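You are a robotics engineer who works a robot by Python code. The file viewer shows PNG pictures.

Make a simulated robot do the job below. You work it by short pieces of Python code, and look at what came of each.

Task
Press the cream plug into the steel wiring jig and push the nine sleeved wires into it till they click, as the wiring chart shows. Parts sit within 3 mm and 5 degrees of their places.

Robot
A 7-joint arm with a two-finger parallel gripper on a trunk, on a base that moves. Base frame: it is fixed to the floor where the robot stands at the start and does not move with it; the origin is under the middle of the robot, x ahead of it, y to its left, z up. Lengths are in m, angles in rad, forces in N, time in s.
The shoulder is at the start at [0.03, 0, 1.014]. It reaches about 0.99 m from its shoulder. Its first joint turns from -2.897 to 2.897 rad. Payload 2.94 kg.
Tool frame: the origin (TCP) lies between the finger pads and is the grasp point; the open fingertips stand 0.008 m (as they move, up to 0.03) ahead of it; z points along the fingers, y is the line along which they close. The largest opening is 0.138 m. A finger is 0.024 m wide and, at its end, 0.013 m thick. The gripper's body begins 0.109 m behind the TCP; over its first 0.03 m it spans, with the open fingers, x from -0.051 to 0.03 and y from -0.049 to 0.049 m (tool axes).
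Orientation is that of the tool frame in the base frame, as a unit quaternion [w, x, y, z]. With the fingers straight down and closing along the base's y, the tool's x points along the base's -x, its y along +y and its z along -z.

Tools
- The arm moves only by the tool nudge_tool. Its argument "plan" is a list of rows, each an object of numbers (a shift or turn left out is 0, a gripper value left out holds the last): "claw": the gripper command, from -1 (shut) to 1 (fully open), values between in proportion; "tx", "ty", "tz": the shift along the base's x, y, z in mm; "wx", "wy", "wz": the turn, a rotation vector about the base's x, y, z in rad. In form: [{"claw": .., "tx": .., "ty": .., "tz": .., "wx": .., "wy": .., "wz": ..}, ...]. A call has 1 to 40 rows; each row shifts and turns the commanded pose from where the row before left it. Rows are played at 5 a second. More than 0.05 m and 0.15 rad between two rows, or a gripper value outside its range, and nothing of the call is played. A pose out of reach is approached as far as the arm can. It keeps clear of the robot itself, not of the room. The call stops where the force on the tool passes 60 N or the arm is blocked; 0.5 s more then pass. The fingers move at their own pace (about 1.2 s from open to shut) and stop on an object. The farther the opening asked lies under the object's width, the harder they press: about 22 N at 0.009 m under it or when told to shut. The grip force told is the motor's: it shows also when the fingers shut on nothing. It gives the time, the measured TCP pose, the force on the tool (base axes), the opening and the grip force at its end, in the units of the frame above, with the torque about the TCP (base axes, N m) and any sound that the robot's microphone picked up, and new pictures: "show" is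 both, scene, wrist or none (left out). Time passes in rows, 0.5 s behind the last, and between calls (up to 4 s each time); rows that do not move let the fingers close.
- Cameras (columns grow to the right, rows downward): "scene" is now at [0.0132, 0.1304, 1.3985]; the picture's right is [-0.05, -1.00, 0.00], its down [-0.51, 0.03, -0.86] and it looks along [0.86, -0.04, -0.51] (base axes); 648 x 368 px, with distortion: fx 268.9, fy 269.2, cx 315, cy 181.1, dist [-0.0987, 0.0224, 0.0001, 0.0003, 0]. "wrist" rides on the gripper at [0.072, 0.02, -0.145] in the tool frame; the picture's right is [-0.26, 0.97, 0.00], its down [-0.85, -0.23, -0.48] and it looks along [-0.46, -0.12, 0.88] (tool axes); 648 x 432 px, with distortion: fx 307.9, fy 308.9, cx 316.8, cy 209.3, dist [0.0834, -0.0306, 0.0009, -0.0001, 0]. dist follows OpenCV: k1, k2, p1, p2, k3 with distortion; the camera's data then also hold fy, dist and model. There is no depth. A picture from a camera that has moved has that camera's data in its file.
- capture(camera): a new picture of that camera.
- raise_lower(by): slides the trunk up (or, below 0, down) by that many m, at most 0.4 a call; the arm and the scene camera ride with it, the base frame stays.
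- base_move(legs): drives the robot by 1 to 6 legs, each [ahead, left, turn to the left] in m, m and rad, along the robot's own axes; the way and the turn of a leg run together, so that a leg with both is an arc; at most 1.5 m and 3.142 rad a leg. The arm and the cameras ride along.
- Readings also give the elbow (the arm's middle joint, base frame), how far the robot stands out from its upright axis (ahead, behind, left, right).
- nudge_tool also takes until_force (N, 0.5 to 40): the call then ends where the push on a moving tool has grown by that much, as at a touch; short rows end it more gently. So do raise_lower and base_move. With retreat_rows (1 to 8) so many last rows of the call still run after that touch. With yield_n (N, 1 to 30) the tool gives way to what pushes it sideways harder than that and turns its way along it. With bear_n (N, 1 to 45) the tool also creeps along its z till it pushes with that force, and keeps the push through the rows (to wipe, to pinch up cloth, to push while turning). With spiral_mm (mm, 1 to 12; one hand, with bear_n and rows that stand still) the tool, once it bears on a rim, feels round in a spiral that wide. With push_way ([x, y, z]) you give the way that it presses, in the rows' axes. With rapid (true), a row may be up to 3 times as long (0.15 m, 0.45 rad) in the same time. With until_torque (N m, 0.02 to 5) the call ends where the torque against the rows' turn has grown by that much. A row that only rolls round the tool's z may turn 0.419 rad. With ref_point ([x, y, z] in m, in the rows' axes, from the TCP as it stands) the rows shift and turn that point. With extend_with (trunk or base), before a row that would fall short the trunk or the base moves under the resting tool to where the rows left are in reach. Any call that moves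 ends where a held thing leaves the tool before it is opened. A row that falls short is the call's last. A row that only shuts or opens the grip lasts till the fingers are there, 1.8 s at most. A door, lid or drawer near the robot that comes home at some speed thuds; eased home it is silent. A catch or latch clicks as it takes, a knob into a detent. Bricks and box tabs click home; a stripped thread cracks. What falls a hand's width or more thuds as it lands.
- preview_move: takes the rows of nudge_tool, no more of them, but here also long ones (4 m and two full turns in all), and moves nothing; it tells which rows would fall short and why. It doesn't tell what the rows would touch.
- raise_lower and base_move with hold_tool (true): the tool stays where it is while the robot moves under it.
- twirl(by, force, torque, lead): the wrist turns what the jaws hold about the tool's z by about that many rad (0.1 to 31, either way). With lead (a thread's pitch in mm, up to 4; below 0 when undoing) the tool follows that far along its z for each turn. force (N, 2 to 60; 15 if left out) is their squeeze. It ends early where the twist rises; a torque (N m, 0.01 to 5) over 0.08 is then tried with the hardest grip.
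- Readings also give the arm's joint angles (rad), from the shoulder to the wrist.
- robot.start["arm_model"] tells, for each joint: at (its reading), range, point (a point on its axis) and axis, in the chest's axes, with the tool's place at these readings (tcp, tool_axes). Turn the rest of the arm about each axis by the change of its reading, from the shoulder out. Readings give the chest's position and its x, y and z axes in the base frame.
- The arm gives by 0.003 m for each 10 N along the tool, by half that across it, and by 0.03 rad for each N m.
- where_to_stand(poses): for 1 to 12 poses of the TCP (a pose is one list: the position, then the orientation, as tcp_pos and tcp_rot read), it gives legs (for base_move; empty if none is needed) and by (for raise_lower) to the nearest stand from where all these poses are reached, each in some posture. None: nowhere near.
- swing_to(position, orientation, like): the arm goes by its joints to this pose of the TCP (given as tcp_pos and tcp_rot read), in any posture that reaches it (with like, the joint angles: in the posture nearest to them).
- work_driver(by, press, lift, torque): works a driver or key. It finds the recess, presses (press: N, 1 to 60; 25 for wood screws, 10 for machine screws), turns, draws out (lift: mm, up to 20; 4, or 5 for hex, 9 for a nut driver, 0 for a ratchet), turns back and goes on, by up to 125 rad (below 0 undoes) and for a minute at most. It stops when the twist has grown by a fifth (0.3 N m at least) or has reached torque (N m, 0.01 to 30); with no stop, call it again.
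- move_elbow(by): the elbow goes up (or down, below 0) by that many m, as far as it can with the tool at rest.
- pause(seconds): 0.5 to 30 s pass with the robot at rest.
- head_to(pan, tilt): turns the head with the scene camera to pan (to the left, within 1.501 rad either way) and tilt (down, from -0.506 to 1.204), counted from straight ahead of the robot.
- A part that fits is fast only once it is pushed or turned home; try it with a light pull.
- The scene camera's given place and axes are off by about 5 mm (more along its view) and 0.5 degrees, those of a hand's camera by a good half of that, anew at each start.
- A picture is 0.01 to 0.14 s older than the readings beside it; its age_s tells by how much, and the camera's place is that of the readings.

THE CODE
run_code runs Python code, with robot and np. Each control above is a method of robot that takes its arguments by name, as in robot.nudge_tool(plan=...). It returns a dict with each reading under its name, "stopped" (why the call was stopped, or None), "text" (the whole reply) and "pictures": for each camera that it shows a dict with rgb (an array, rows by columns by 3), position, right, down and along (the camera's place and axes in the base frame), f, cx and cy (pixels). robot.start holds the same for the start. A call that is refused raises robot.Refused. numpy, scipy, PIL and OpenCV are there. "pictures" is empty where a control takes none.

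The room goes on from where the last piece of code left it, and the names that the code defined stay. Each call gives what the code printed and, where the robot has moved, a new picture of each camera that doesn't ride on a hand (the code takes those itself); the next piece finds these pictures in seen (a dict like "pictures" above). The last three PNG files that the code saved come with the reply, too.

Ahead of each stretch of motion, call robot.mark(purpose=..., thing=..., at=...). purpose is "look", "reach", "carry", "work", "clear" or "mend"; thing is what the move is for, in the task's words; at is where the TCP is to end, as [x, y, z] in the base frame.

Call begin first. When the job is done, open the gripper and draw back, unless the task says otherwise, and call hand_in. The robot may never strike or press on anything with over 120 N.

Request:
begin()

```text
The code runs in /workdir/runs/start0.
t: 0.0
tcp_pos: [0.4307, -0.0279, 1.041]
tcp_rot: [0.0, -0.001, 1.0, 0.0]
force: [0.7, 0.7, 0.3]
ft_torque: [-0.06, -0.01, 0.01]
gripper_width: 0.1378
gripper_force: 0.0
joint angles: [0.066, 0.061, -0.003, 1.777, 0.0, 1.304, -0.068]
elbow: [0.0824, -0.0027, 1.3754]
trunk travel left (down, up): [-0.234, 0.219]
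robot x, y, heading: [-0.001, 0.0033, -0.002]
stands out: [0.483, 0.283, 0.283, 0.283]
chest position: [-0.0004, -0.0003, 1.014]
chest axes: [[1.0, 0.0, 0.0], [0.0, 1.0, 0.0], [0.0, 0.0, 1.0]]
head pan, tilt: [-0.051, 0.531]
at 0 s; pictures: scene
```

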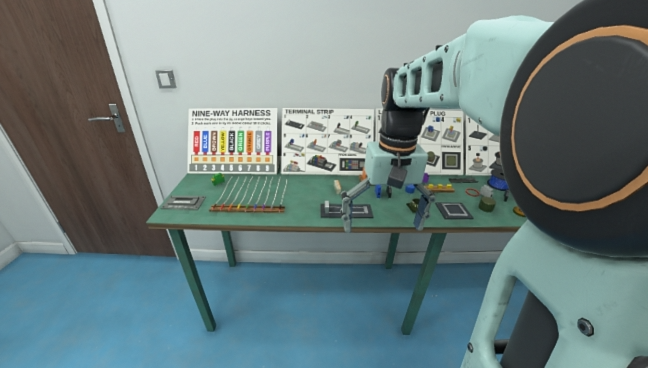

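```python
import numpy as np, cv2, json
from PIL import Image
s=robot.start
for k,v in s.items():
    if k!='pictures': print(k, v)
for k,v in s['pictures'].items():
    print(k, {a:b for a,b in v.items() if a!='rgb'})
def save(img,name,crop=None,scale=1):
    if isinstance(img,dict): img=img['rgb']
    if crop: img=img[crop[1]:crop[3],crop[0]:crop[2]]
    if scale!=1: img=cv2.resize(img,None,fx=scale,fy=scale,interpolation=cv2.INTER_CUBIC)
    Image.fromarray(img).save(name)
save(s['pictures']['scene'],'a.png',(140,95,400,245),5)
r=robot.capture(camera='wrist')
print(r['text'])
save(r['pictures']['wrist'],'b.png',None,2)
print({a:b for a,b in r['pictures']['wrist'].items() if a!='rgb'})
print([m for m in dir(robot) if not m.startswith('_')])
```

```text
stopped None
text t: 0.0
tcp_pos: [0.4307, -0.0279, 1.041]
tcp_rot: [0.0, -0.001, 1.0, 0.0]
force: [0.7, 0.7, 0.3]
ft_torque: [-0.06, -0.01, 0.01]
gripper_width: 0.1378
gripper_force: 0.0
joint angles: [0.066, 0.061, -0.003, 1.777, 0.0, 1.304, -0.068]
elbow: [0.0824, -0.0027, 1.3754]
trunk travel left (down, up): [-0.234, 0.219]
robot x, y, heading: [-0.001, 0.0033, -0.002]
stands out: [0.483, 0.283, 0.283, 0.283]
chest position: [-0.0004, -0.0003, 1.014]
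chest axes: [[1.0, 0.0, 0.0], [0.0, 1.0, 0.0], [0.0, 0.0, 1.0]]
head pan, tilt: [-0.051, 0.531]
t 0.0
tcp_pos [0.4307, -0.0279, 1.041]
tcp_rot [0.0, -0.001, 1.0, 0.0]
force [0.7, 0.7, 0.3]
ft_torque [-0.06, -0.01, 0.01]
gripper_width 0.1378
gripper_force 0.0
joint angles [0.066, 0.061, -0.003, 1.777, 0.0, 1.304, -0.068]
elbow [0.0824, -0.0027, 1.3754]
trunk travel left (down, up) [-0.234, 0.219]
robot x, y, heading [-0.001, 0.0033, -0.002]
stands out [0.483, 0.283, 0.283, 0.283]
chest position [-0.0004, -0.0003, 1.014]
chest axes [[1.0, 0.0, 0.0], [0.0, 1.0, 0.0], [0.0, 0.0, 1.0]]
head pan, tilt [-0.051, 0.531]
arm_model {'at': [0.06615, 0.06056, -0.00262, 1.77692, 0.00035, 1.30411, -0.06894], 'range': [[-2.86234, 2.86234], [-1.46608, 2.05949], [-2.56563, 2.56563], [0.03491, 2.56563], [-2.86234, 2.86234], [-2.00713, 2.00713], [-3.00197, 3.00197]], 'point': [[0.03, 0.0, -0.14], [0.03, 0.0, 0.0], [0.0365, -0.0004, 0.1078], [0.0858, -0.0038, 0.3573], [0.2026, -0.0118, 0.3607], [0.4316, -0.0276, 0.298], [0.4316, -0.0276, 0.228]], 'axis': [[0.0, 0.0, -1.0], [0.0661, 0.9978, 0.0], [0.0604, -0.004, 0.9982], [0.0687, 0.9976, -0.0002], [0.9624, -0.0663, -0.2636], [0.0688, 0.9976, 0.0001], [0.0, 0.0001, -1.0]], 'slides': [False, False, False, False, False, False, False], 'tcp': [0.4316, -0.0276, 0.026], 'tool_axes': [[-1.0, -0.0001, 0.0], [-0.0001, 1.0, 0.0001], [0.0, 0.0001, -1.0]]}
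scene {'position': array([0.0132, 0.1304, 1.3985]), 'right': array([-0.05  , -0.9988,  0.    ]), 'down': array([-0.5053,  0.0253, -0.8626]), 'along': array([ 0.8615, -0.0431, -0.506 ]), 'f': 268.9, 'cx': 315.0, 'cy': 181.1, 'fy': 269.2, 'dist': array([-0.0987,  0.0224,  0.0001,  0.0003,  0.    ]), 'model': 'radial', 'age_s': 0.03}
wrist {'position': array([ 0.3575, -0.0074,  1.1856]), 'right': array([2.640e-01, 9.645e-01, 4.000e-04]), 'down': array([ 0.848 , -0.2323,  0.4764]), 'along': array([ 0.4595, -0.1254, -0.8792]), 'f': 307.9, 'cx': 316.8, 'cy': 209.3, 'fy': 308.9, 'dist': array([ 0.0834, -0.0306,  0.0009, -0.0001,  0.    ]), 'model': 'radial', 'age_s': 0.045}
taken
{'position': array([ 0.3575, -0.0074,  1.1856]), 'right': array([2.640e-01, 9.645e-01, 4.000e-04]), 'down': array([ 0.848 , -0.2323,  0.4764]), 'along': array([ 0.4595, -0.1254, -0.8792]), 'f': 307.9, 'cx': 316.8, 'cy': 209.3, 'fy': 308.9, 'dist': array([ 0.0834, -0.0306,  0.0009, -0.0001,  0.    ]), 'model': 'radial', 'age_s': 0.045}
['Refused', 'start']
at 0 s; pictures: a.png, b.png
```

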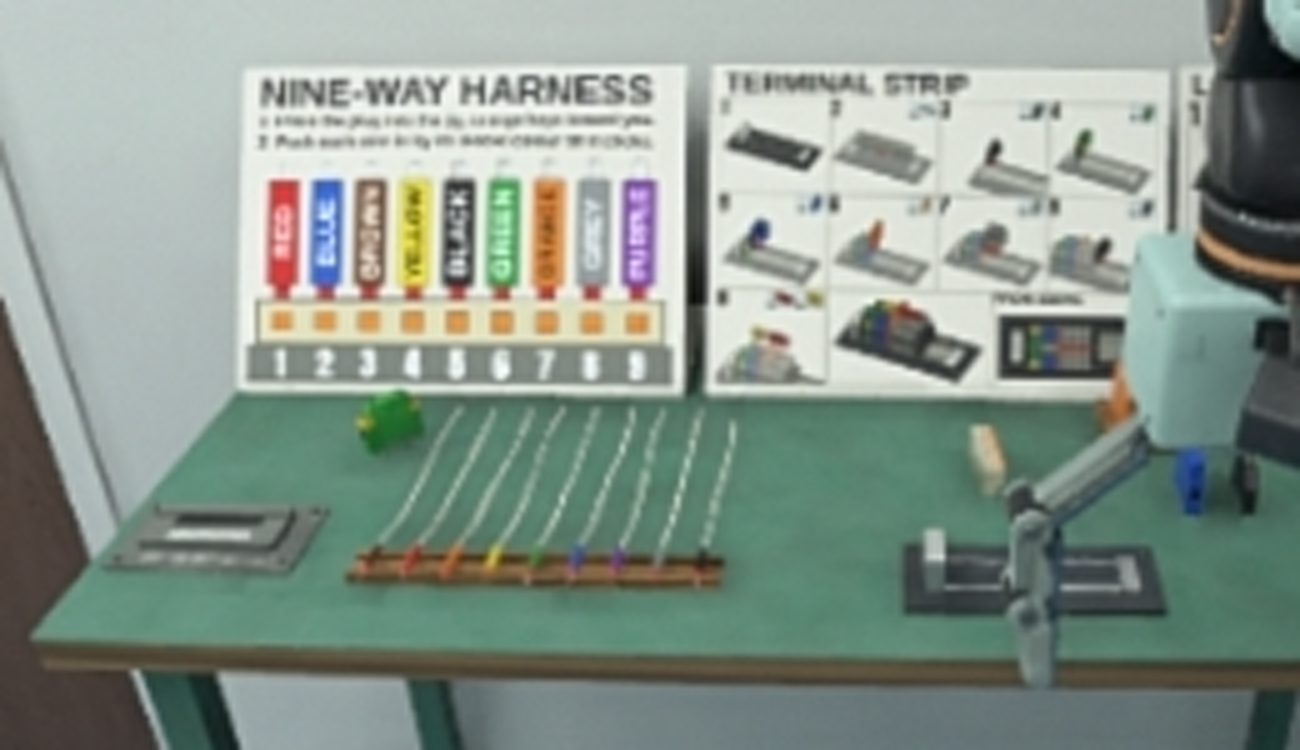

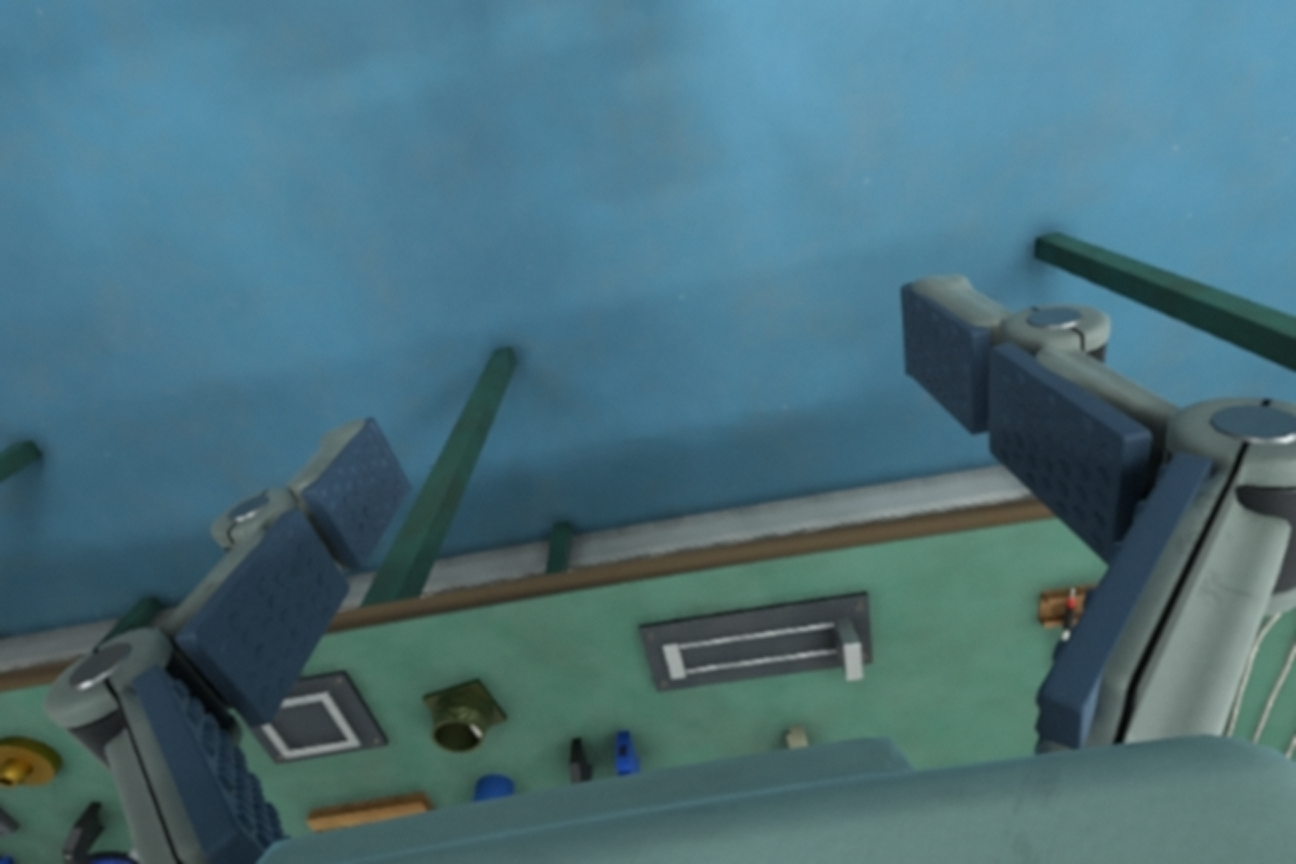

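```python
from scipy.spatial.transform import Rotation as Rot
def KD(p):
    return np.array([[p['f'],0,p['cx']],[0,p['fy'],p['cy']],[0,0,1.]]), np.array(p['dist'],float)
def RM(p):
    R=np.array([p['right'],p['down'],p['along']],float).T
    u,_,vt=np.linalg.svd(R); return u@vt
def ray(p,uv):
    K,D=KD(p)
    x=cv2.undistortPointsIter(np.array([[uv]],float),K,D,None,None,(3,100,1e-9))[0,0]
    d=RM(p)@np.array([x[0],x[1],1.]); return np.array(p['position'],float), d/np.linalg.norm(d)
def onz(p,uv,z):
    o,d=ray(p,uv); return o+d*(z-o[2])/d[2]
def proj(p,X):
    K,D=KD(p); X=np.atleast_2d(np.array(X,float))
    c=(X-np.array(p['position']))@RM(p)
    return cv2.projectPoints(c,np.zeros(3),np.zeros(3),K,D)[0].reshape(-1,2).squeeze()
def tri(obs):
    A=np.zeros((3,3));b=np.zeros(3);rs=[]
    for p,uv in obs:
        o,d=ray(p,uv);M=np.eye(3)-np.outer(d,d);A+=M;b+=M@o;rs.append((o,M))
    X=np.linalg.solve(A,b); return X,[round(1000*np.linalg.norm(M@(X-o)),2) for o,M in rs]
np.set_printoptions(precision=4,suppress=True,linewidth=150)
S0=s['pictures']['scene'];W0=r['pictures']['wrist']
print(tri([(S0,(320.6,217.2)),(W0,(433.2,295.7))]))
print(tri([(S0,(373,217.6)),(W0,(319.5,313))]))
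save(S0,'a.png',(300,150,540,240),5)
```

```text
(array([0.7372, 0.0744, 0.8285]), [np.float64(1.68), np.float64(1.68)])
(array([ 0.7207, -0.102 ,  0.8338]), [np.float64(0.31), np.float64(0.31)])
at 0 s; pictures: a.png
```

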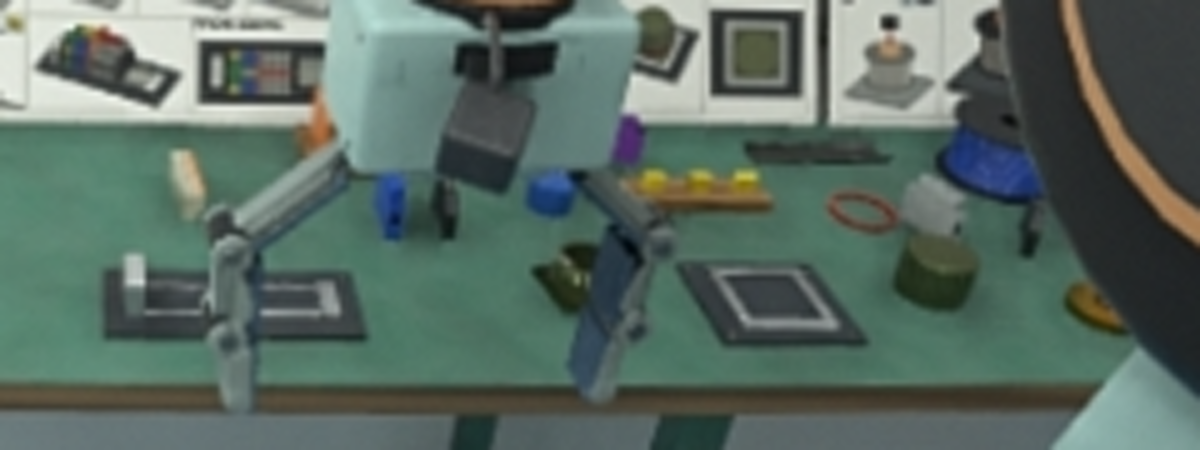

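```python
f=lambda x,y:(x/5+140-0.4,y/5+95-0.4)
for n,q in dict(tabFL=(30,640),tabF=(1000,662),tabBL=(235,395),tabB=(700,397),jigFL=(100,570),jigFR=(290,572),jigBR=(330,507),jigBL=(155,505),rackFL=(345,582),rackFR=(720,588),rackBR=(722,556),w1=(375,555),w9=(703,560),w1e=(458,410),w9e=(735,420),plugF=(992,492),plugB=(980,440),green=(390,435)).items():
    print(n,onz(S0,f(*q),0.828))
```

```text
tabFL [0.7329 0.6766 0.828 ]
tabF [0.6857 0.0165 0.828 ]
tabBL [1.0803 0.6569 0.828 ]
tabB [1.054  0.2343 0.828 ]
jigFL [0.8139 0.6626 0.828 ]
jigFR [0.8065 0.5169 0.828 ]
jigBR [0.8916 0.5128 0.828 ]
jigBL [0.9004 0.6564 0.828 ]
rackFL [0.7928 0.4724 0.828 ]
rackFR [0.7748 0.2027 0.828 ]
rackBR [0.8133 0.2031 0.828 ]
w1 [0.8255 0.4594 0.828 ]
w9 [0.809  0.2167 0.828 ]
w1e [1.0416 0.4448 0.828 ]
w9e [1.0117 0.2017 0.828 ]
plugF [ 0.8885 -0.0033  0.828 ]
plugB [ 0.968  -0.0031  0.828 ]
green [1.0011 0.4941 0.828 ]
at 0 s; pictures: none, as the robot has not moved
```

```python
robot.mark(purpose='reach',thing='cream plug',at=[0.77,0.22,1.04])
r=robot.base_move(legs=[[0.335,0.29,-0.063]])
print(r['text'])
S1=r['pictures']['scene']
save(S1,'a.png',None,2)
W1=robot.capture(camera='wrist')['pictures']['wrist']
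save(W1,'b.png',None,2)
```

```text
t: 3.2
tcp_pos: [0.7665, 0.233, 1.0405]
tcp_rot: [0.0, 0.028, 1.0, 0.0]
force: [-0.4, -0.3, 0.2]
ft_torque: [0.0, -0.05, 0.0]
gripper_width: 0.1378
gripper_force: 0.1
joint angles: [0.066, 0.061, -0.002, 1.777, 0.0, 1.304, -0.068]
elbow: [0.4195, 0.2772, 1.3689]
trunk travel left (down, up): [-0.234, 0.219]
robot x, y, heading: [0.3364, 0.2841, -0.055]
stands out: [0.482, 0.283, 0.283, 0.283]
chest position: [0.3365, 0.2849, 1.0147]
chest axes: [[0.9984, -0.0558, 0.0002], [0.0558, 0.9984, 0.0001], [-0.0002, 0.0, 1.0]]
head pan, tilt: [-0.051, 0.531]
at 3 s; pictures: scene, a.png, b.png
```

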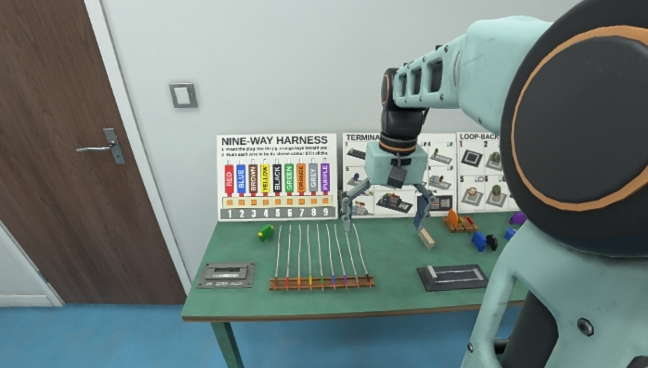

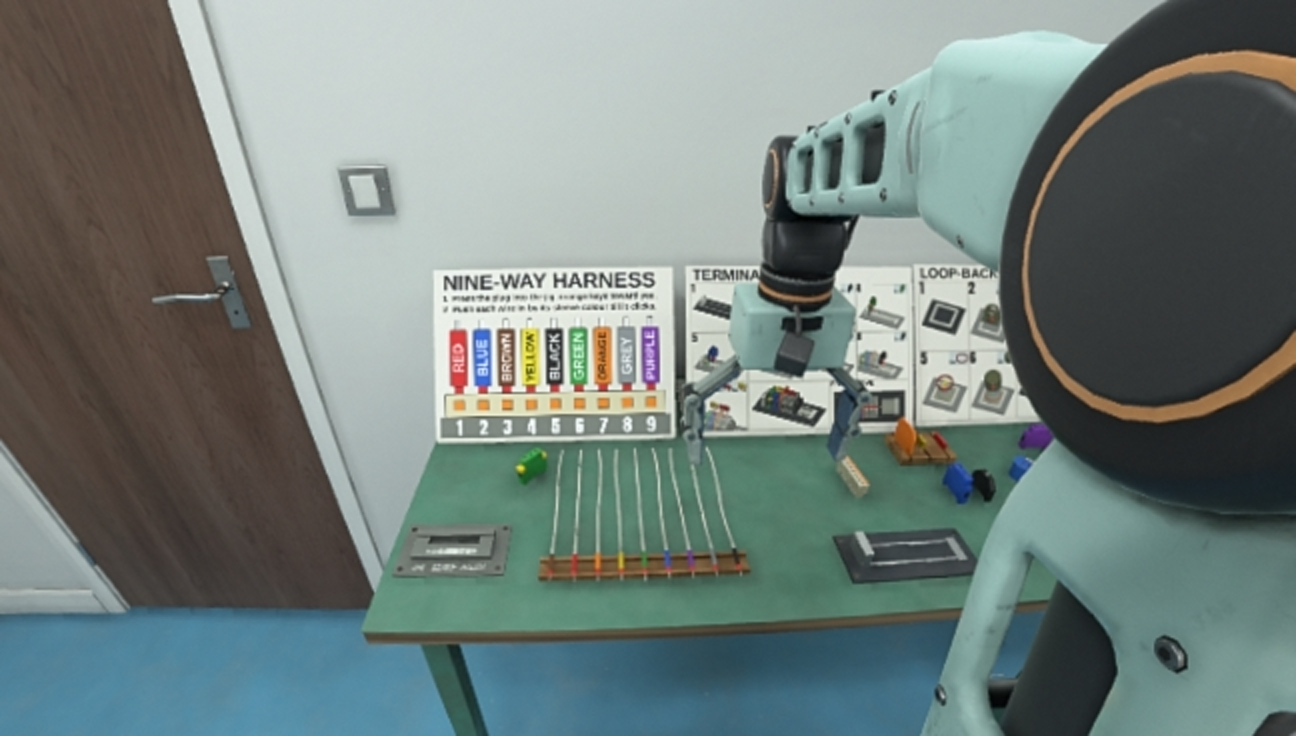

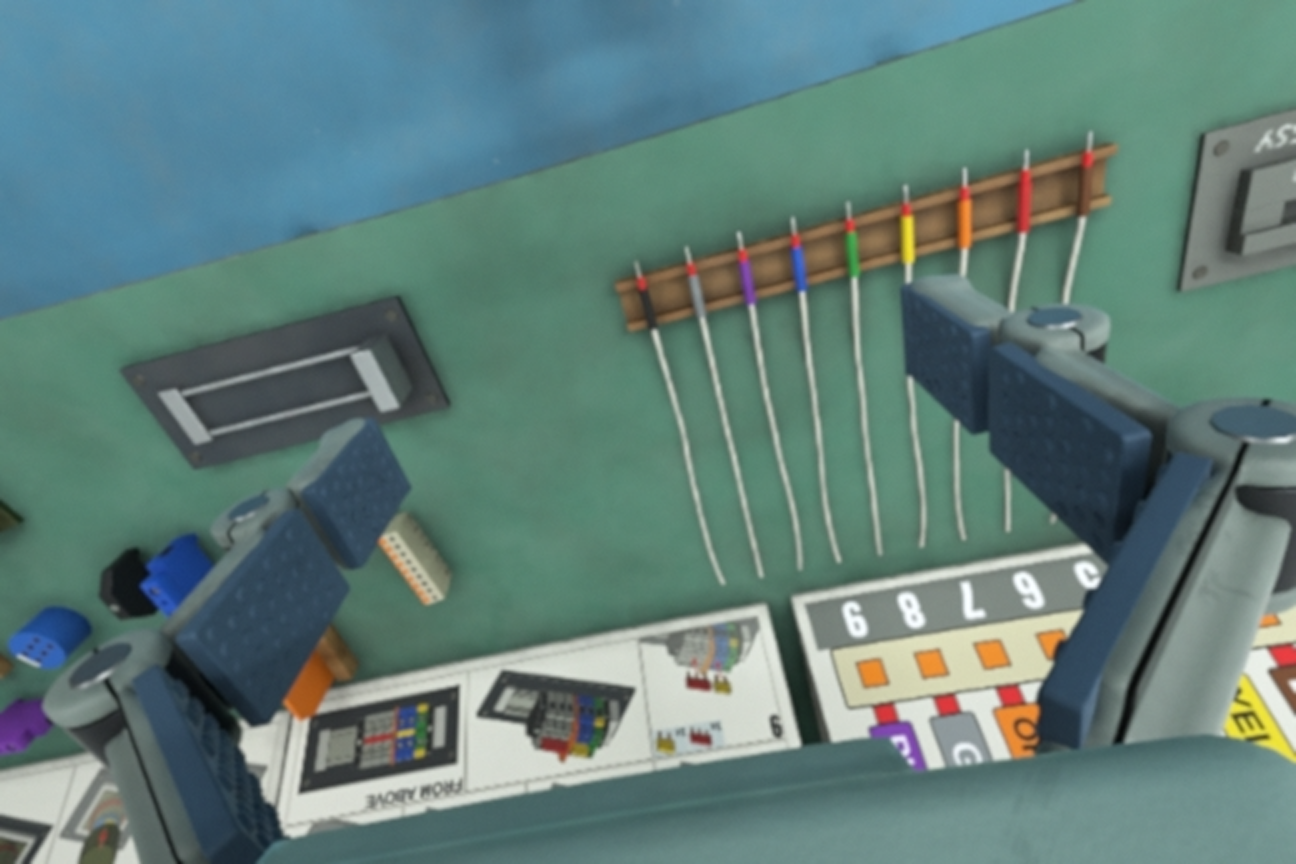

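```python
def cap(cam,n=6):
    ps=[robot.capture(camera=cam)['pictures'][cam] for _ in range(n)]
    p=dict(ps[-1]); p['rgbf']=np.mean([q['rgb'].astype(np.float32) for q in ps],0); p['rgb']=np.clip(p['rgbf']+0.5,0,255).astype(np.uint8); return p
S1=cap('scene');W1=cap('wrist')
save(S1,'a.png',(212,128,342,226),10)
save(S1,'b.png',(185,245,385,305),7)
save(W1,'c.png',(295,50,648,180),4)
```

```text
at 3 s; pictures: a.png, b.png, c.png
```

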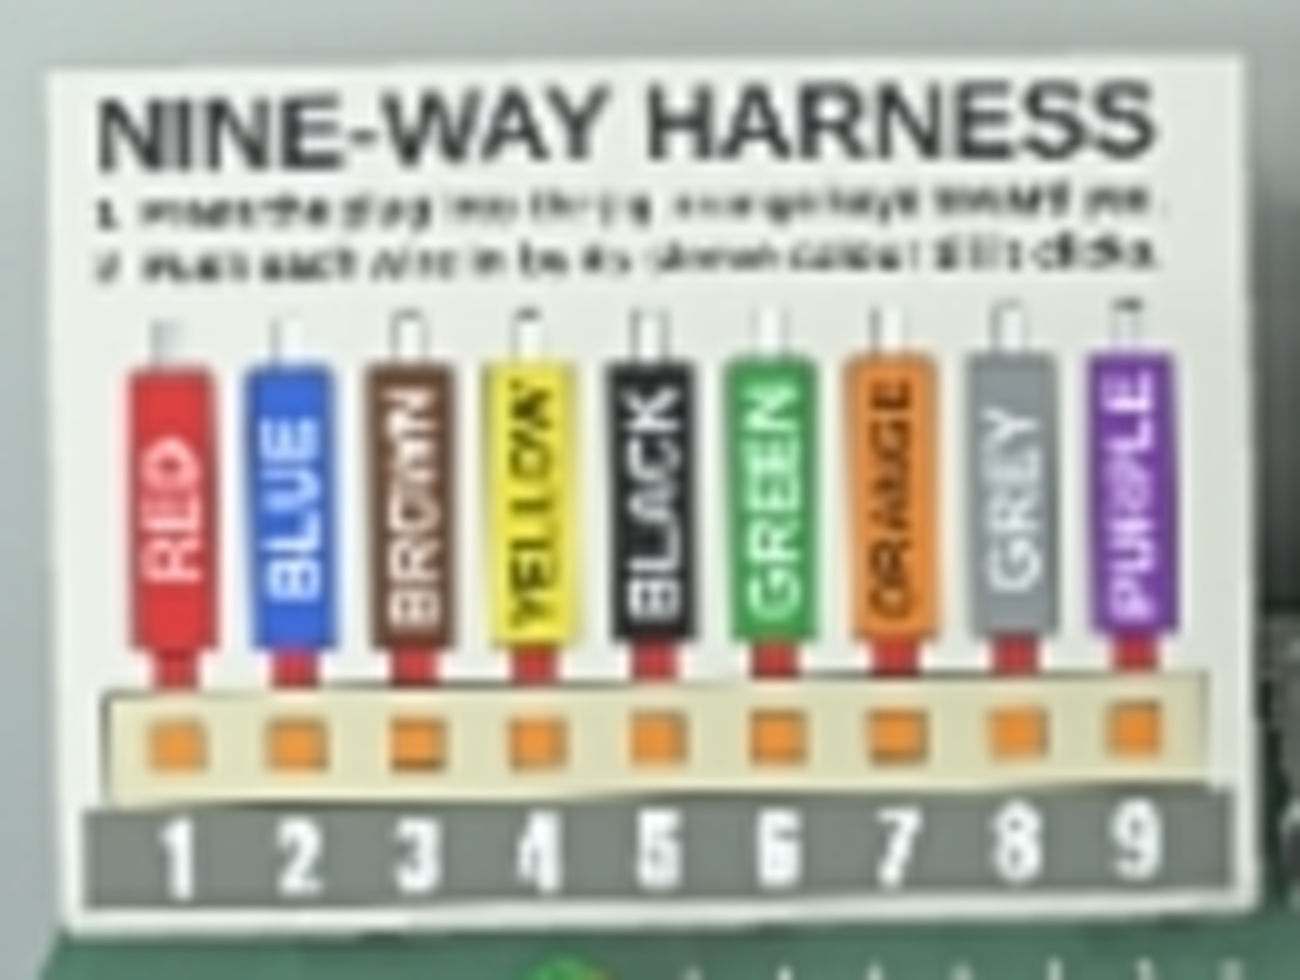

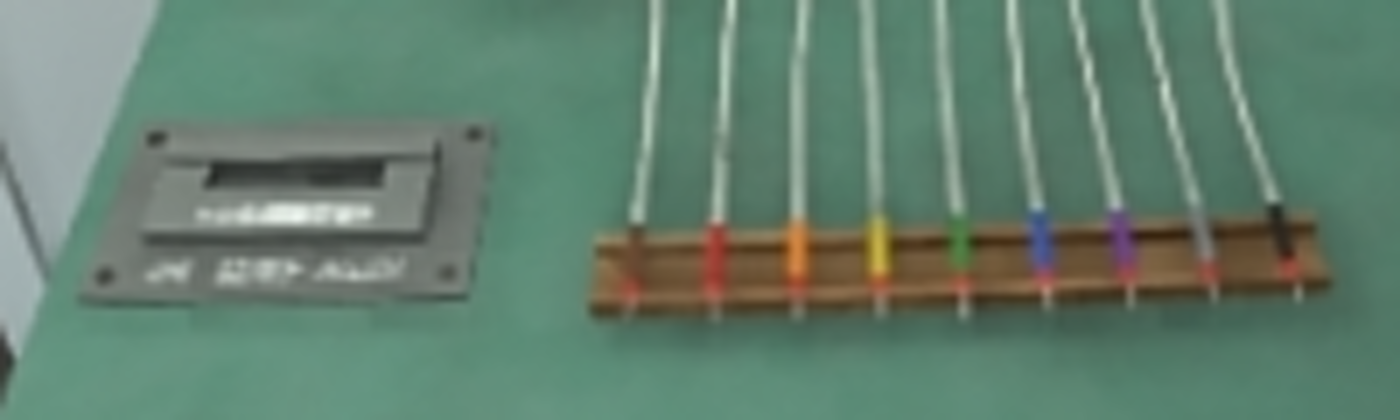

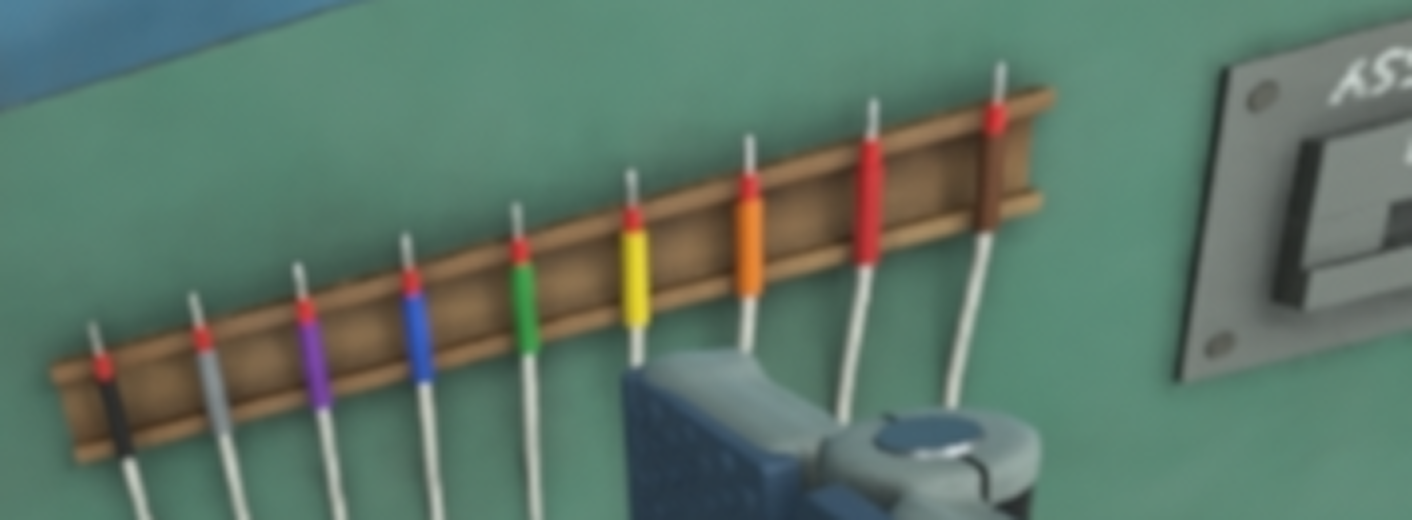

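```python
def un(x,y,crop,sc): return ((x+0.5)/sc-0.5+crop[0],(y+0.5)/sc-0.5+crop[1])
fs=lambda x,y:un(x,y,(185,245),7); fw=lambda x,y:un(x,y,(295,50),4)
for n,a,b in [('yel tip',(880,318),(631,170)),('yel sl0',(879,277),(634,231)),('yel sl1',(877,217),(637,325)),('red1',(718,225),(867,264)),('black tip',(1300,303),(92,322)),('blue1',(1038,212),(422,382)),('screwFR',(448,272),(1262,96)),('screwBR',(474,133),(1219,345)),('blockFR',(420,230),(1322,140)),('blockBR',(434,140),(1305,308))]:
    print(n,tri([(S1,fs(*a)),(W1,fw(*b))]), onz(W1,fw(*b),0.845))
for n,b in [('tip',(631,170)),('col0',(633,208)),('sl0',(634,231)),('sl1',(637,325)),('slL',(622,280)),('slR',(650,280))]: print(n,onz(W1,fw(*b),0.845))
save(W1,'a.png',(175,240,245,315),12)
save(S1,'b.png',(405,215,450,260),16)
```

```text
yel tip (array([0.7908, 0.3802, 0.8258]), [np.float64(1.18), np.float64(1.18)]) [0.7849 0.3727 0.845 ]
yel sl0 (array([0.8066, 0.3789, 0.828 ]), [np.float64(1.51), np.float64(1.51)]) [0.8003 0.3719 0.845 ]
yel sl1 (array([0.8331, 0.3769, 0.8289]), [np.float64(1.89), np.float64(1.89)]) [0.8255 0.37   0.845 ]
red1 (array([0.8365, 0.4372, 0.828 ]), [np.float64(1.33), np.float64(1.33)]) [0.8287 0.4275 0.845 ]
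black tip (array([0.7818, 0.2284, 0.8244]), [np.float64(0.18), np.float64(0.18)]) [0.7768 0.2298 0.845 ]
blue1 (array([0.8294, 0.3163, 0.829 ]), [np.float64(1.58), np.float64(1.58)]) [0.8223 0.3124 0.845 ]
screwFR (array([0.8287, 0.5378, 0.8205]), [np.float64(2.36), np.float64(2.36)]) [0.8179 0.5168 0.845 ]
screwBR (array([0.897, 0.534, 0.82 ]), [np.float64(2.57), np.float64(2.57)]) [0.8809 0.5129 0.845 ]
blockFR (array([0.8432, 0.5486, 0.8272]), [np.float64(2.77), np.float64(2.77)]) [0.8336 0.5315 0.845 ]
blockBR (array([0.8885, 0.5484, 0.8275]), [np.float64(1.86), np.float64(1.86)]) [0.8774 0.5325 0.845 ]
tip [0.7849 0.3727 0.845 ]
col0 [0.7945 0.3722 0.845 ]
sl0 [0.8003 0.3719 0.845 ]
sl1 [0.8255 0.37   0.845 ]
slL [0.8121 0.3676 0.845 ]
slR [0.8145 0.3745 0.845 ]
at 3 s; pictures: a.png, b.png
```

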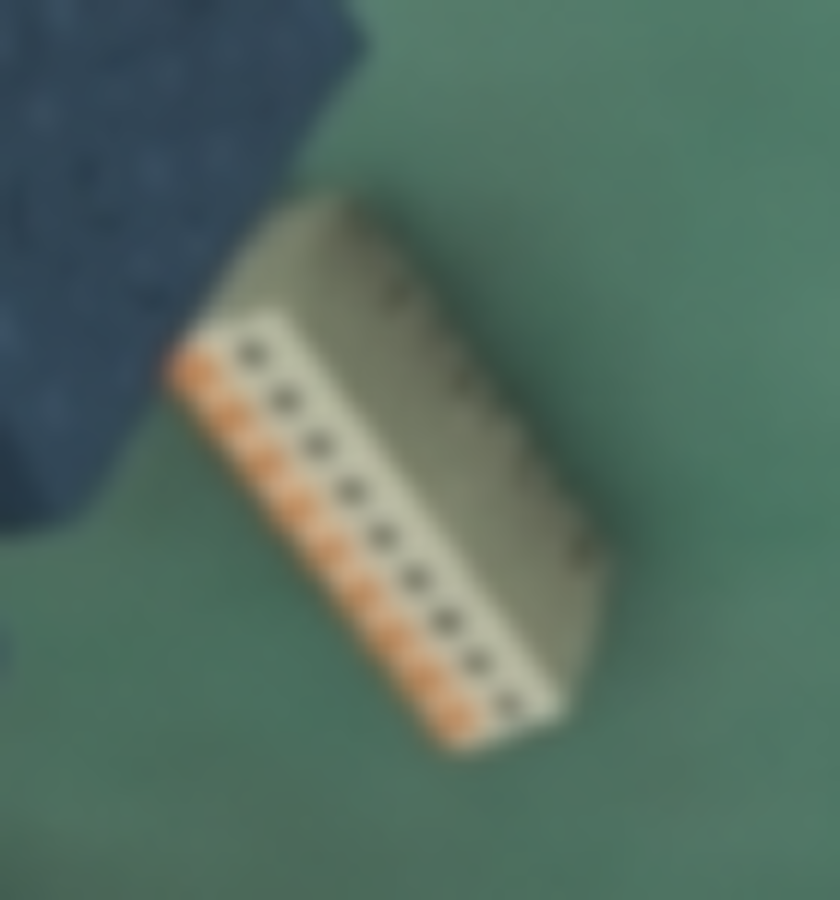

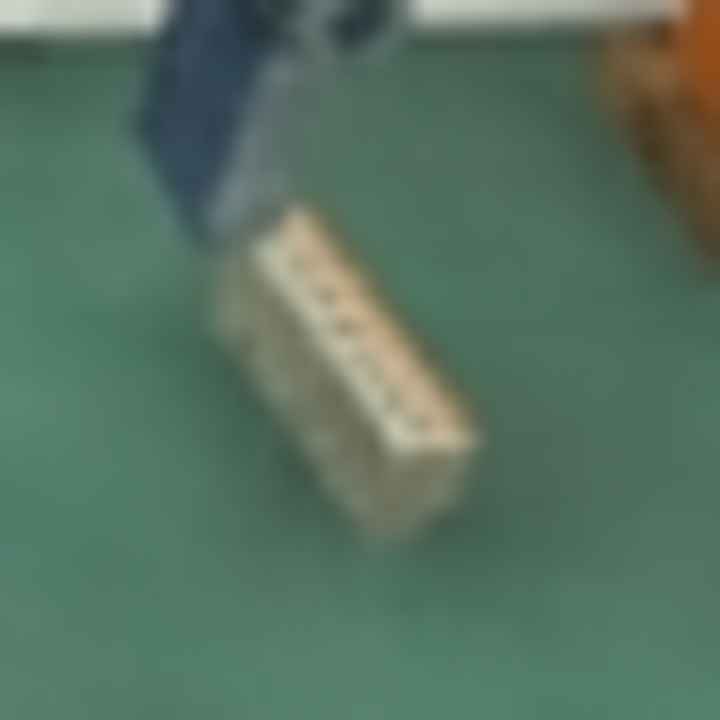

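```python
fs=lambda x,y:un(x,y,(405,215),16); fw=lambda x,y:un(x,y,(175,240),12)
for n,a,b in [('topFL',(395,452),(275,308)),('topBL',(245,235),(572,712)),('botFL',(385,548),(340,188)),('botBL',(213,325),(615,560)),('topFR',(482,442),(165,355))]:
    print(n,tri([(S1,fs(*a)),(W1,fw(*b))]), onz(W1,fw(*b),0.84))
h1=onz(W1,fw(252,352),0.84);h9=onz(W1,fw(510,704),0.84);print(h1,h9,np.linalg.norm(h9-h1)/8)
AM=s['arm_model'];AT=np.array(AM['at']);AP=np.array(AM['point']);AX=np.array(AM['axis']);RG=np.array(AM['range'])
AX/=np.linalg.norm(AX,axis=1)[:,None]
def fk(q,all=False):
    R=np.eye(3);t=np.zeros(3);pts=[]
    for i in range(7):
        pts.append(R@AP[i]+t)
        Ri=Rot.from_rotvec(AX[i]*(q[i]-AT[i])).as_matrix(); ti=AP[i]-Ri@AP[i]
        t=R@ti+t;R=R@Ri
    p=R@np.array(AM['tcp'])+t;Rt=R@np.array(AM['tool_axes']).T
    return (p,Rt,np.array(pts)) if all else (p,Rt)
print(fk(r['joint angles']))
print(r.keys()); print(repr(r['tcp_rot']), repr(r['tcp_pos']))
```

```text
topFL (array([0.9027, 0.0133, 0.8425]), [np.float64(0.73), np.float64(0.73)]) [0.9044 0.0106 0.84  ]
topBL (array([0.9866, 0.002 , 0.8224]), [np.float64(0.48), np.float64(0.48)]) [0.9723 0.0149 0.84  ]
botFL (array([0.9078, 0.0063, 0.8114]), [np.float64(0.32), np.float64(0.32)]) [0.8914 0.0258 0.84  ]
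botBL (array([0.9728, 0.0123, 0.8117]), [np.float64(0.14), np.float64(0.14)]) [0.9518 0.0306 0.84  ]
topFR (array([ 0.9094, -0.0086,  0.8353]), [np.float64(0.38), np.float64(0.38)]) [ 0.9064 -0.0046  0.84  ]
[0.9093 0.0051 0.84  ] [0.9686 0.0083 0.84  ] 0.007424425707226027
(array([ 0.4316, -0.0274,  0.0258]), array([[-1.    , -0.    , -0.0004],
       [-0.    ,  1.    , -0.0002],
       [ 0.0004, -0.0002, -1.    ]]))
dict_keys(['stopped', 'text', 't', 'tcp_pos', 'tcp_rot', 'force', 'ft_torque', 'gripper_width', 'gripper_force', 'joint angles', 'elbow', 'trunk travel left (down, up)', 'robot x, y, heading', 'stands out', 'chest position', 'chest axes', 'head pan, tilt', 'pictures'])
[0.0, 0.028, 1.0, 0.0] [0.7665, 0.233, 1.0405]
at 3 s; pictures: none, as the robot has not moved
```

```python
def q2R(q): return Rot.from_quat([q[1],q[2],q[3],q[0]]).as_matrix()
def R2q(R):
    q=Rot.from_matrix(R).as_quat(); return [q[3],q[0],q[1],q[2]]
for rr,W in [(s,W0),(r,W1)]:
    Rt=q2R(rr['tcp_rot']); print(Rt.T@(W['position']-rr['tcp_pos'])); print((Rt.T@RM(W)).T)
    p,R=fk(rr['joint angles']); C=np.array(rr['chest axes']).T
    print('fk',C@p+rr['chest position'], rr['tcp_pos'], Rot.from_matrix((C@R)@Rt.T).as_rotvec()); print(((C@R).T@RM(W)).T)
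print(r['joint angles'])
save(W1,'a.png',(440,130,520,230),10)
save(W1,'b.png',(135,195,215,295),10)
for uv in [(385,302),(320,311),(150,350)]: print(onz(W1,uv,0.815))
print(onz(S1,(343,218),0.815),onz(S1,(455,213),0.815))
print(tri([(S0,(282,108)),(S1,(342.5,133))]))
```

```text
[ 0.0732  0.0206 -0.1446]
[[-0.2659  0.964  -0.0004]
 [-0.8475 -0.234  -0.4764]
 [-0.4593 -0.1263  0.8792]]
fk [ 0.4312 -0.0281  1.0398] [0.4307, -0.0279, 1.041] [-0.0002  0.0004 -0.003 ]
[[-0.2631  0.9648 -0.0007]
 [-0.848  -0.2316 -0.4767]
 [-0.4601 -0.1248  0.8791]]
[ 0.0726  0.0197 -0.1457]
[[-0.2624  0.965   0.0017]
 [-0.8485 -0.2299 -0.4766]
 [-0.4595 -0.1265  0.8791]]
fk [0.7659 0.2335 1.0406] [0.7665, 0.233, 1.0405] [-0.0001  0.0002  0.0002]
[[-0.2626  0.9649  0.0015]
 [-0.8483 -0.2301 -0.4768]
 [-0.4597 -0.1265  0.879 ]]
[0.066, 0.061, -0.002, 1.777, 0.0, 1.304, -0.068]
[1.0816 0.2434 0.815 ]
[1.0681 0.1374 0.815 ]
[ 1.0581 -0.1718  0.815 ]
[1.084  0.2399 0.815 ] [ 1.064 -0.174  0.815]
(array([1.2504, 0.2215, 1.0655]), [np.float64(1.48), np.float64(1.48)])
at 3 s; pictures: a.png, b.png
```

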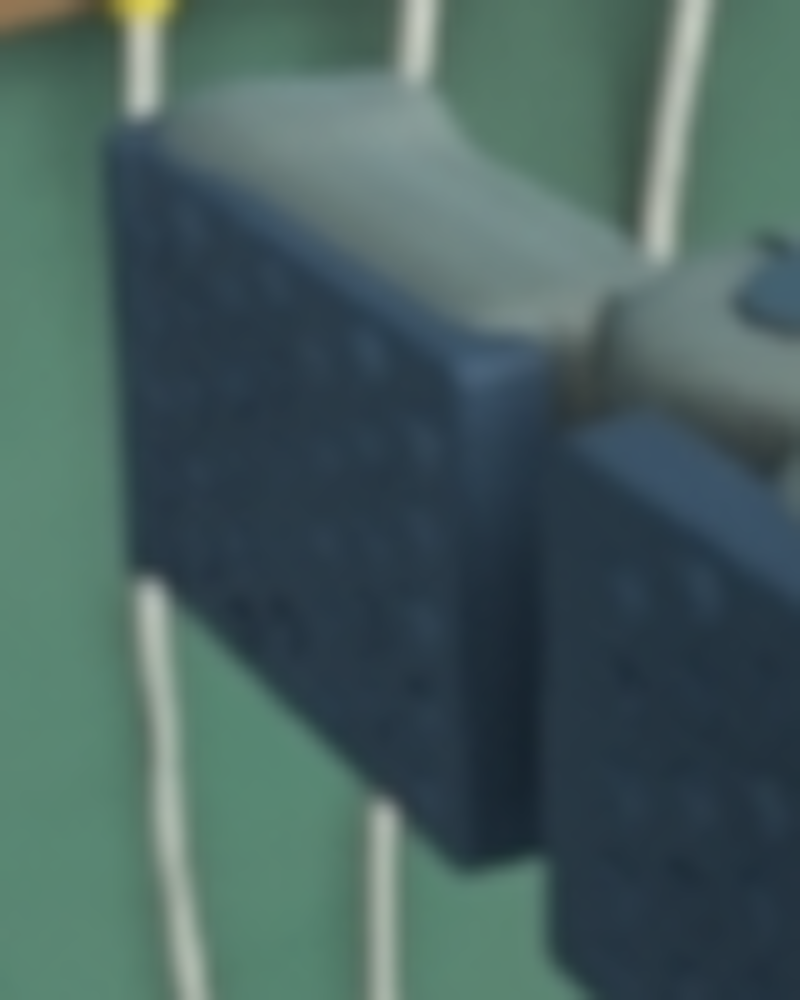

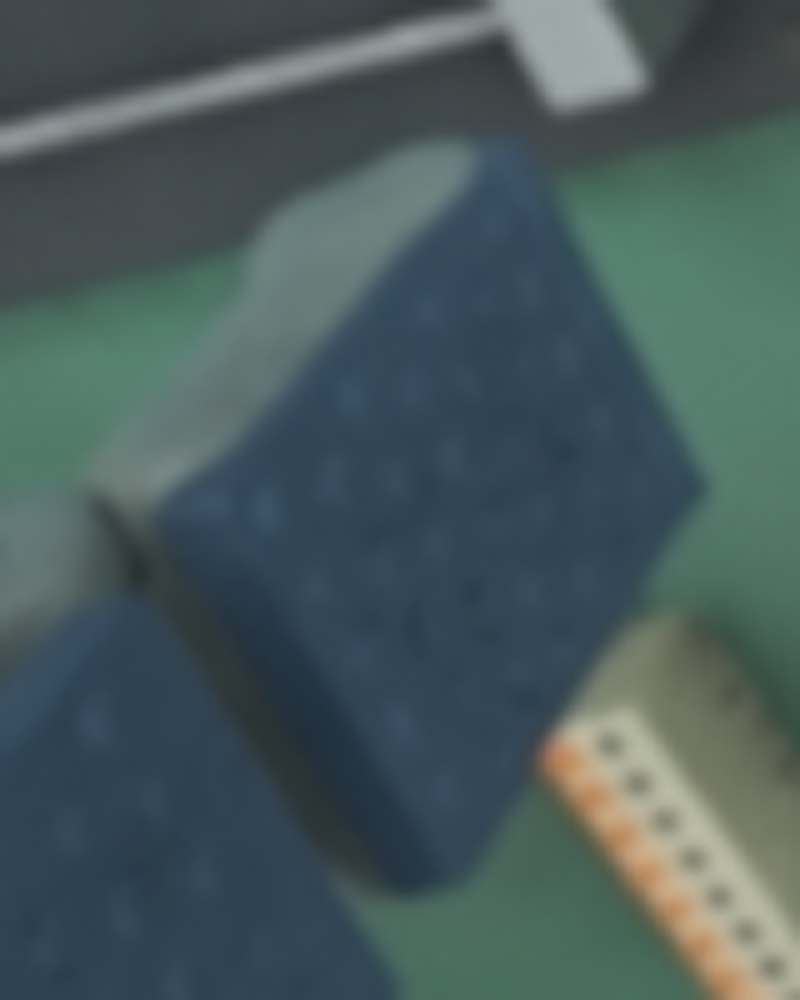

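```python
CT=dict(W1); CT.update(position=np.array([0.072,0.02,-0.145]),right=np.array([-0.2629,0.9648,0.0005]),down=np.array([-0.8482,-0.2308,-0.4767]),along=np.array([-0.4598,-0.1258,0.8791]))
def ony(p,uv,y):
    o,d=ray(p,uv); return o+d*(y-o[1])/d[1]
for uv in [(104,132),(130,572),(462,375),(466,880)]: print(ony(CT,un(*uv,(440,130),10),0.0689))
for uv in [(522,135),(712,487),(165,520),(440,905)]: print(ony(CT,un(*uv,(135,195),10),-0.0689))
from scipy.spatial.transform import Slerp
R0=np.array([[-1,0,0],[0,1,0],[0,0,-1.]])
def Rz(a): return Rot.from_rotvec([0,0,a]).as_matrix()
def Ry(a): return Rot.from_rotvec([0,a,0]).as_matrix()
def Rx(a): return Rot.from_rotvec([a,0,0]).as_matrix()
def claw(w): return float(np.clip(2*w/0.138-1,-1,1))
class St: pass
st=St(); st.p=np.array([0.7662,0.2333,1.0406]); st.R=Rz(-0.056)@R0; st.r=r
LOG=[]
def rows_from(poses,claws=None):
    rows=[];p=st.p;R=st.R
    for i,(pp,RR) in enumerate(poses):
        d=(pp-p)*1000;w=Rot.from_matrix(RR@R.T).as_rotvec()
        row=dict(tx=float(d[0]),ty=float(d[1]),tz=float(d[2]),wx=float(w[0]),wy=float(w[1]),wz=float(w[2]))
        if claws is not None and claws[i] is not None: row['claw']=claws[i]
        rows.append(row);p=pp;R=RR
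    return rows
def path(wps,v=0.04,w=0.13,blend=0.25,nmin=2):
    # wps: list of (p,R); rounded corners, eased ends
    P=np.array([st.p]+[np.array(a,float) for a,_ in wps]);Rs=[st.R]+[b for _,b in wps]
    L=[max(np.linalg.norm(P[i+1]-P[i])/v,Rot.from_matrix(Rs[i+1]@Rs[i].T).magnitude()/w,1e-3) for i in range(len(wps))]
    T=np.r_[0,np.cumsum(L)];sl=Slerp(T,Rot.from_matrix(Rs))
    n=max(nmin,int(np.ceil(T[-1]+ (1.4 if T[-1]>1.5 else 0.5))))
    wt=np.ones(n)
    if n>=5: wt[0]=wt[-1]=0.45; wt[1]=wt[-2]=0.85
    elif n>=3: wt[0]=wt[-1]=0.6
    ts=np.cumsum(wt)/wt.sum()*T[-1]; out=[]
    for t in ts:
        t=min(t,T[-1]); h=min(1.0,t,T[-1]-t) if blend else 0
        tt=np.clip(t+np.linspace(-h,h,9),0,T[-1])
        out.append((np.array([np.interp(tt,T,P[:,k]).mean() for k in range(3)]),sl(tt).mean().as_matrix()))
    return out
def brief(r):
    t=r['text'].split('\n'); skip=('elbow','trunk','robot x','stands','chest axes','head pan')
    print(' | '.join(x for x in t if not x.startswith(skip)), '| stopped:',r['stopped'])
def play(poses,claws=None,quiet=False,**kw):
    rows=rows_from(poses,claws); r=robot.nudge_tool(plan=rows,**kw); st.r=r
    if r['stopped'] is None and not kw.get('bear_n') and not kw.get('yield_n'): st.p,st.R=poses[-1][0].copy(),poses[-1][1].copy()
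    else: st.p=np.array(r['tcp_pos']); st.R=poses[-1][1].copy()
    if not quiet:
        brief(r); print('  err mm',(np.array(r['tcp_pos'])-poses[-1][0])*1000,'rot',Rot.from_matrix(q2R(r['tcp_rot'])@poses[-1][1].T).as_rotvec())
    return r
def go(wps,open_=None,v=0.04,w=0.13,**kw):
    ps=path(wps,v,w); return play(ps,[None if open_ is None else claw(open_)]*len(ps),**kw)
def shot(name,n=4):
    p=cap('wrist',n); p['r']={k:v for k,v in st.r.items() if k!='pictures'}; p['cmd']=(st.p.copy(),st.R.copy()); p['name']=name; LOG.append(p); return p
W1['r']=r;W1['cmd']=(st.p.copy(),st.R.copy());W1['name']='W1';LOG.append(W1)
ps=path([([0.935,0.003,0.915],Rz(0.05)@R0)])
print(len(ps),robot.preview_move(plan=rows_from(ps))['text'])
```

```text
[ 0.0146  0.0689 -0.0013]
[-0.0089  0.0689 -0.0009]
[ 0.0157  0.0689 -0.036 ]
[-0.0066  0.0689 -0.0357]
[ 0.0135 -0.0689  0.0036]
[-0.0103 -0.0689  0.0036]
[ 0.0154 -0.0689 -0.0344]
[-0.0084 -0.0689 -0.0329]
10 every row is in reach
at 3 s; pictures: scene
```

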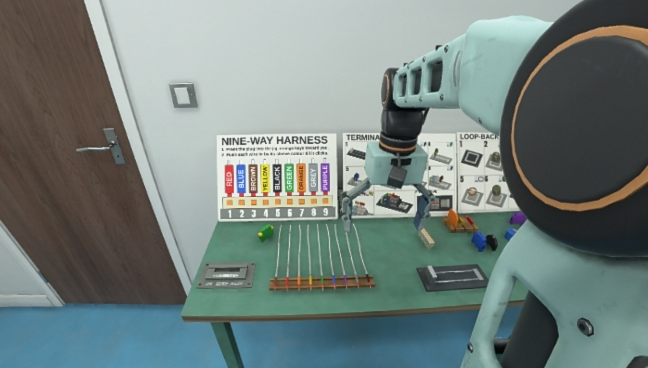

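```python
robot.mark(purpose='reach',thing='cream plug',at=[0.938,0.003,0.86])
r=go([([0.935,0.003,0.91],Rz(0.05)@R0)],open_=0.042)
W2=shot('W2'); save(W2,'a.png',None,2)
print(st.R.T@(W2['position']-st.p))
```

```text
t: 5.9 | tcp_pos: [0.9358, 0.0038, 0.9107] | tcp_rot: [-0.001, -0.025, 1.0, 0.0] | force: [0.8, -0.4, 0.1] | ft_torque: [0.0, 0.01, 0.0] | gripper_width: 0.0419 | gripper_force: 0.1 | joint angles: [0.367, 0.822, -0.075, 0.997, 0.056, 1.326, -0.536] | joints allow a turn about the tool's z of: [3.84, -2.793] | chest position: [0.3369, 0.2851, 1.0147] | stopped: None
  err mm [0.8 0.8 0.7] rot [-0.     0.002 -0.   ]
[ 0.0717  0.0193 -0.146 ]
at 6 s; pictures: scene, a.png
```

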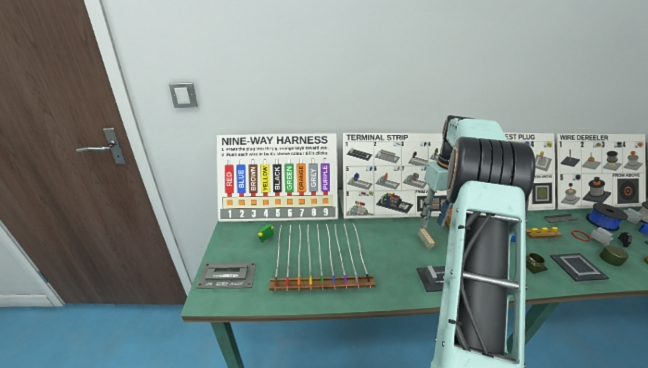

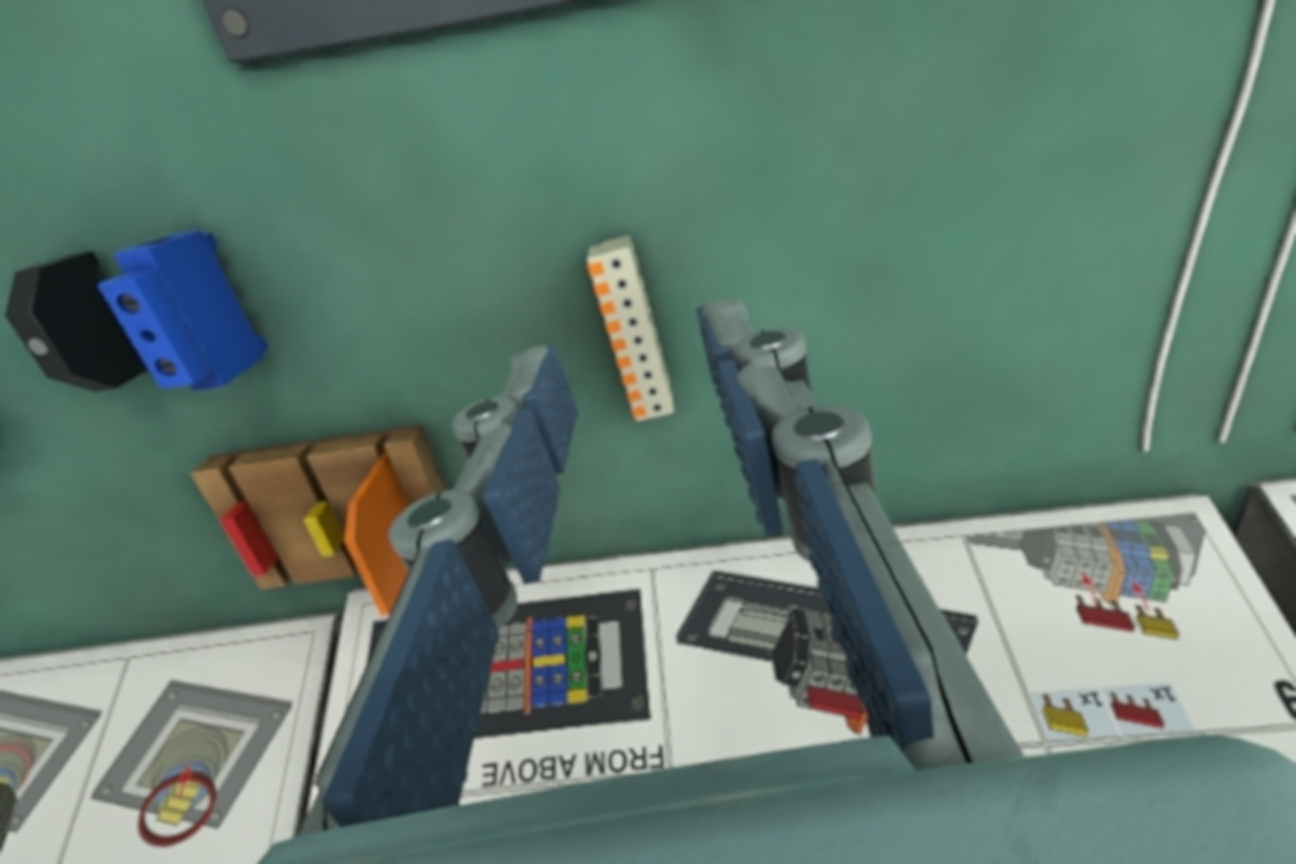

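```python
save(W2,'a.png',(280,110,350,220),9)
save(W2,'b.png',(220,140,420,280),6)
def blob(p,uv,rad=2.5,dark=True,it=8,ch=None):
    g=p.get('rgbf',p['rgb']).astype(float); g=g.mean(2) if ch is None else ch(g)
    u,v=uv
    for _ in range(it):
        n=int(np.ceil(rad))+1; k=4
        xs=np.arange(-n*k,n*k+1)/k; X,Y=np.meshgrid(xs,xs)
        pt=cv2.remap(g.astype(np.float32),(X+u).astype(np.float32),(Y+v).astype(np.float32),cv2.INTER_CUBIC)
        m=X**2+Y**2<=rad**2
        a=-pt if dark else pt
        lo=np.percentile(a[m],50); wv=np.clip(a-lo,0,None)*m
        u+=(wv*X).sum()/wv.sum(); v+=(wv*Y).sum()/wv.sum()
    return np.array([u,v])
h2=[blob(W2,(x/2-.25,y/2-.25),3) for x,y in [(616,263),(622,284),(627,303),(633,322),(638,340),(643,358),(648,375),(652,391),(657,407)]]
h1=[blob(W1,un(x,y,(175,240),12),1.8) for x,y in [(252,352),(285,398),(318,444),(351,490),(383,535),(414,578),(446,620),(478,661),(510,704)]]
H=[]
for a,b in zip(h1,h2):
    X,e=tri([(W1,a),(W2,b)]);H.append(X);print(a,b,X,e)
H=np.array(H);print(np.linalg.norm(H[-1]-H[0])/8)
```

```text
[195.5693 269.05  ] [307.6655 131.4346] [ 0.916  -0.0009  0.8313] [np.float64(1.13), np.float64(1.13)]
[198.2711 272.9042] [310.5404 141.5449] [ 0.9235 -0.0006  0.8316] [np.float64(1.2), np.float64(1.2)]
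[201.0345 276.6772] [313.2466 151.1757] [ 0.9311 -0.0002  0.8316] [np.float64(1.18), np.float64(1.18)]
[203.8041 280.5104] [315.9458 160.5723] [0.9386 0.0003 0.8318] [np.float64(1.11), np.float64(1.11)]
[206.4016 284.2538] [318.5568 169.7205] [0.9461 0.0007 0.8322] [np.float64(1.13), np.float64(1.13)]
[209.1606 287.8095] [321.0129 178.502 ] [0.9537 0.001  0.8319] [np.float64(1.08), np.float64(1.08)]
[211.7262 291.3271] [323.4803 187.024 ] [0.9612 0.0014 0.832 ] [np.float64(1.12), np.float64(1.12)]
[214.2326 294.7524] [325.8591 195.3396] [0.9687 0.0018 0.8319] [np.float64(1.2), np.float64(1.2)]
[218.625  302.3904] [328.136  203.3884] [0.9776 0.0037 0.836 ] [np.float64(2.18), np.float64(2.18)]
0.007742645188292376
at 6 s; pictures: a.png, b.png
```

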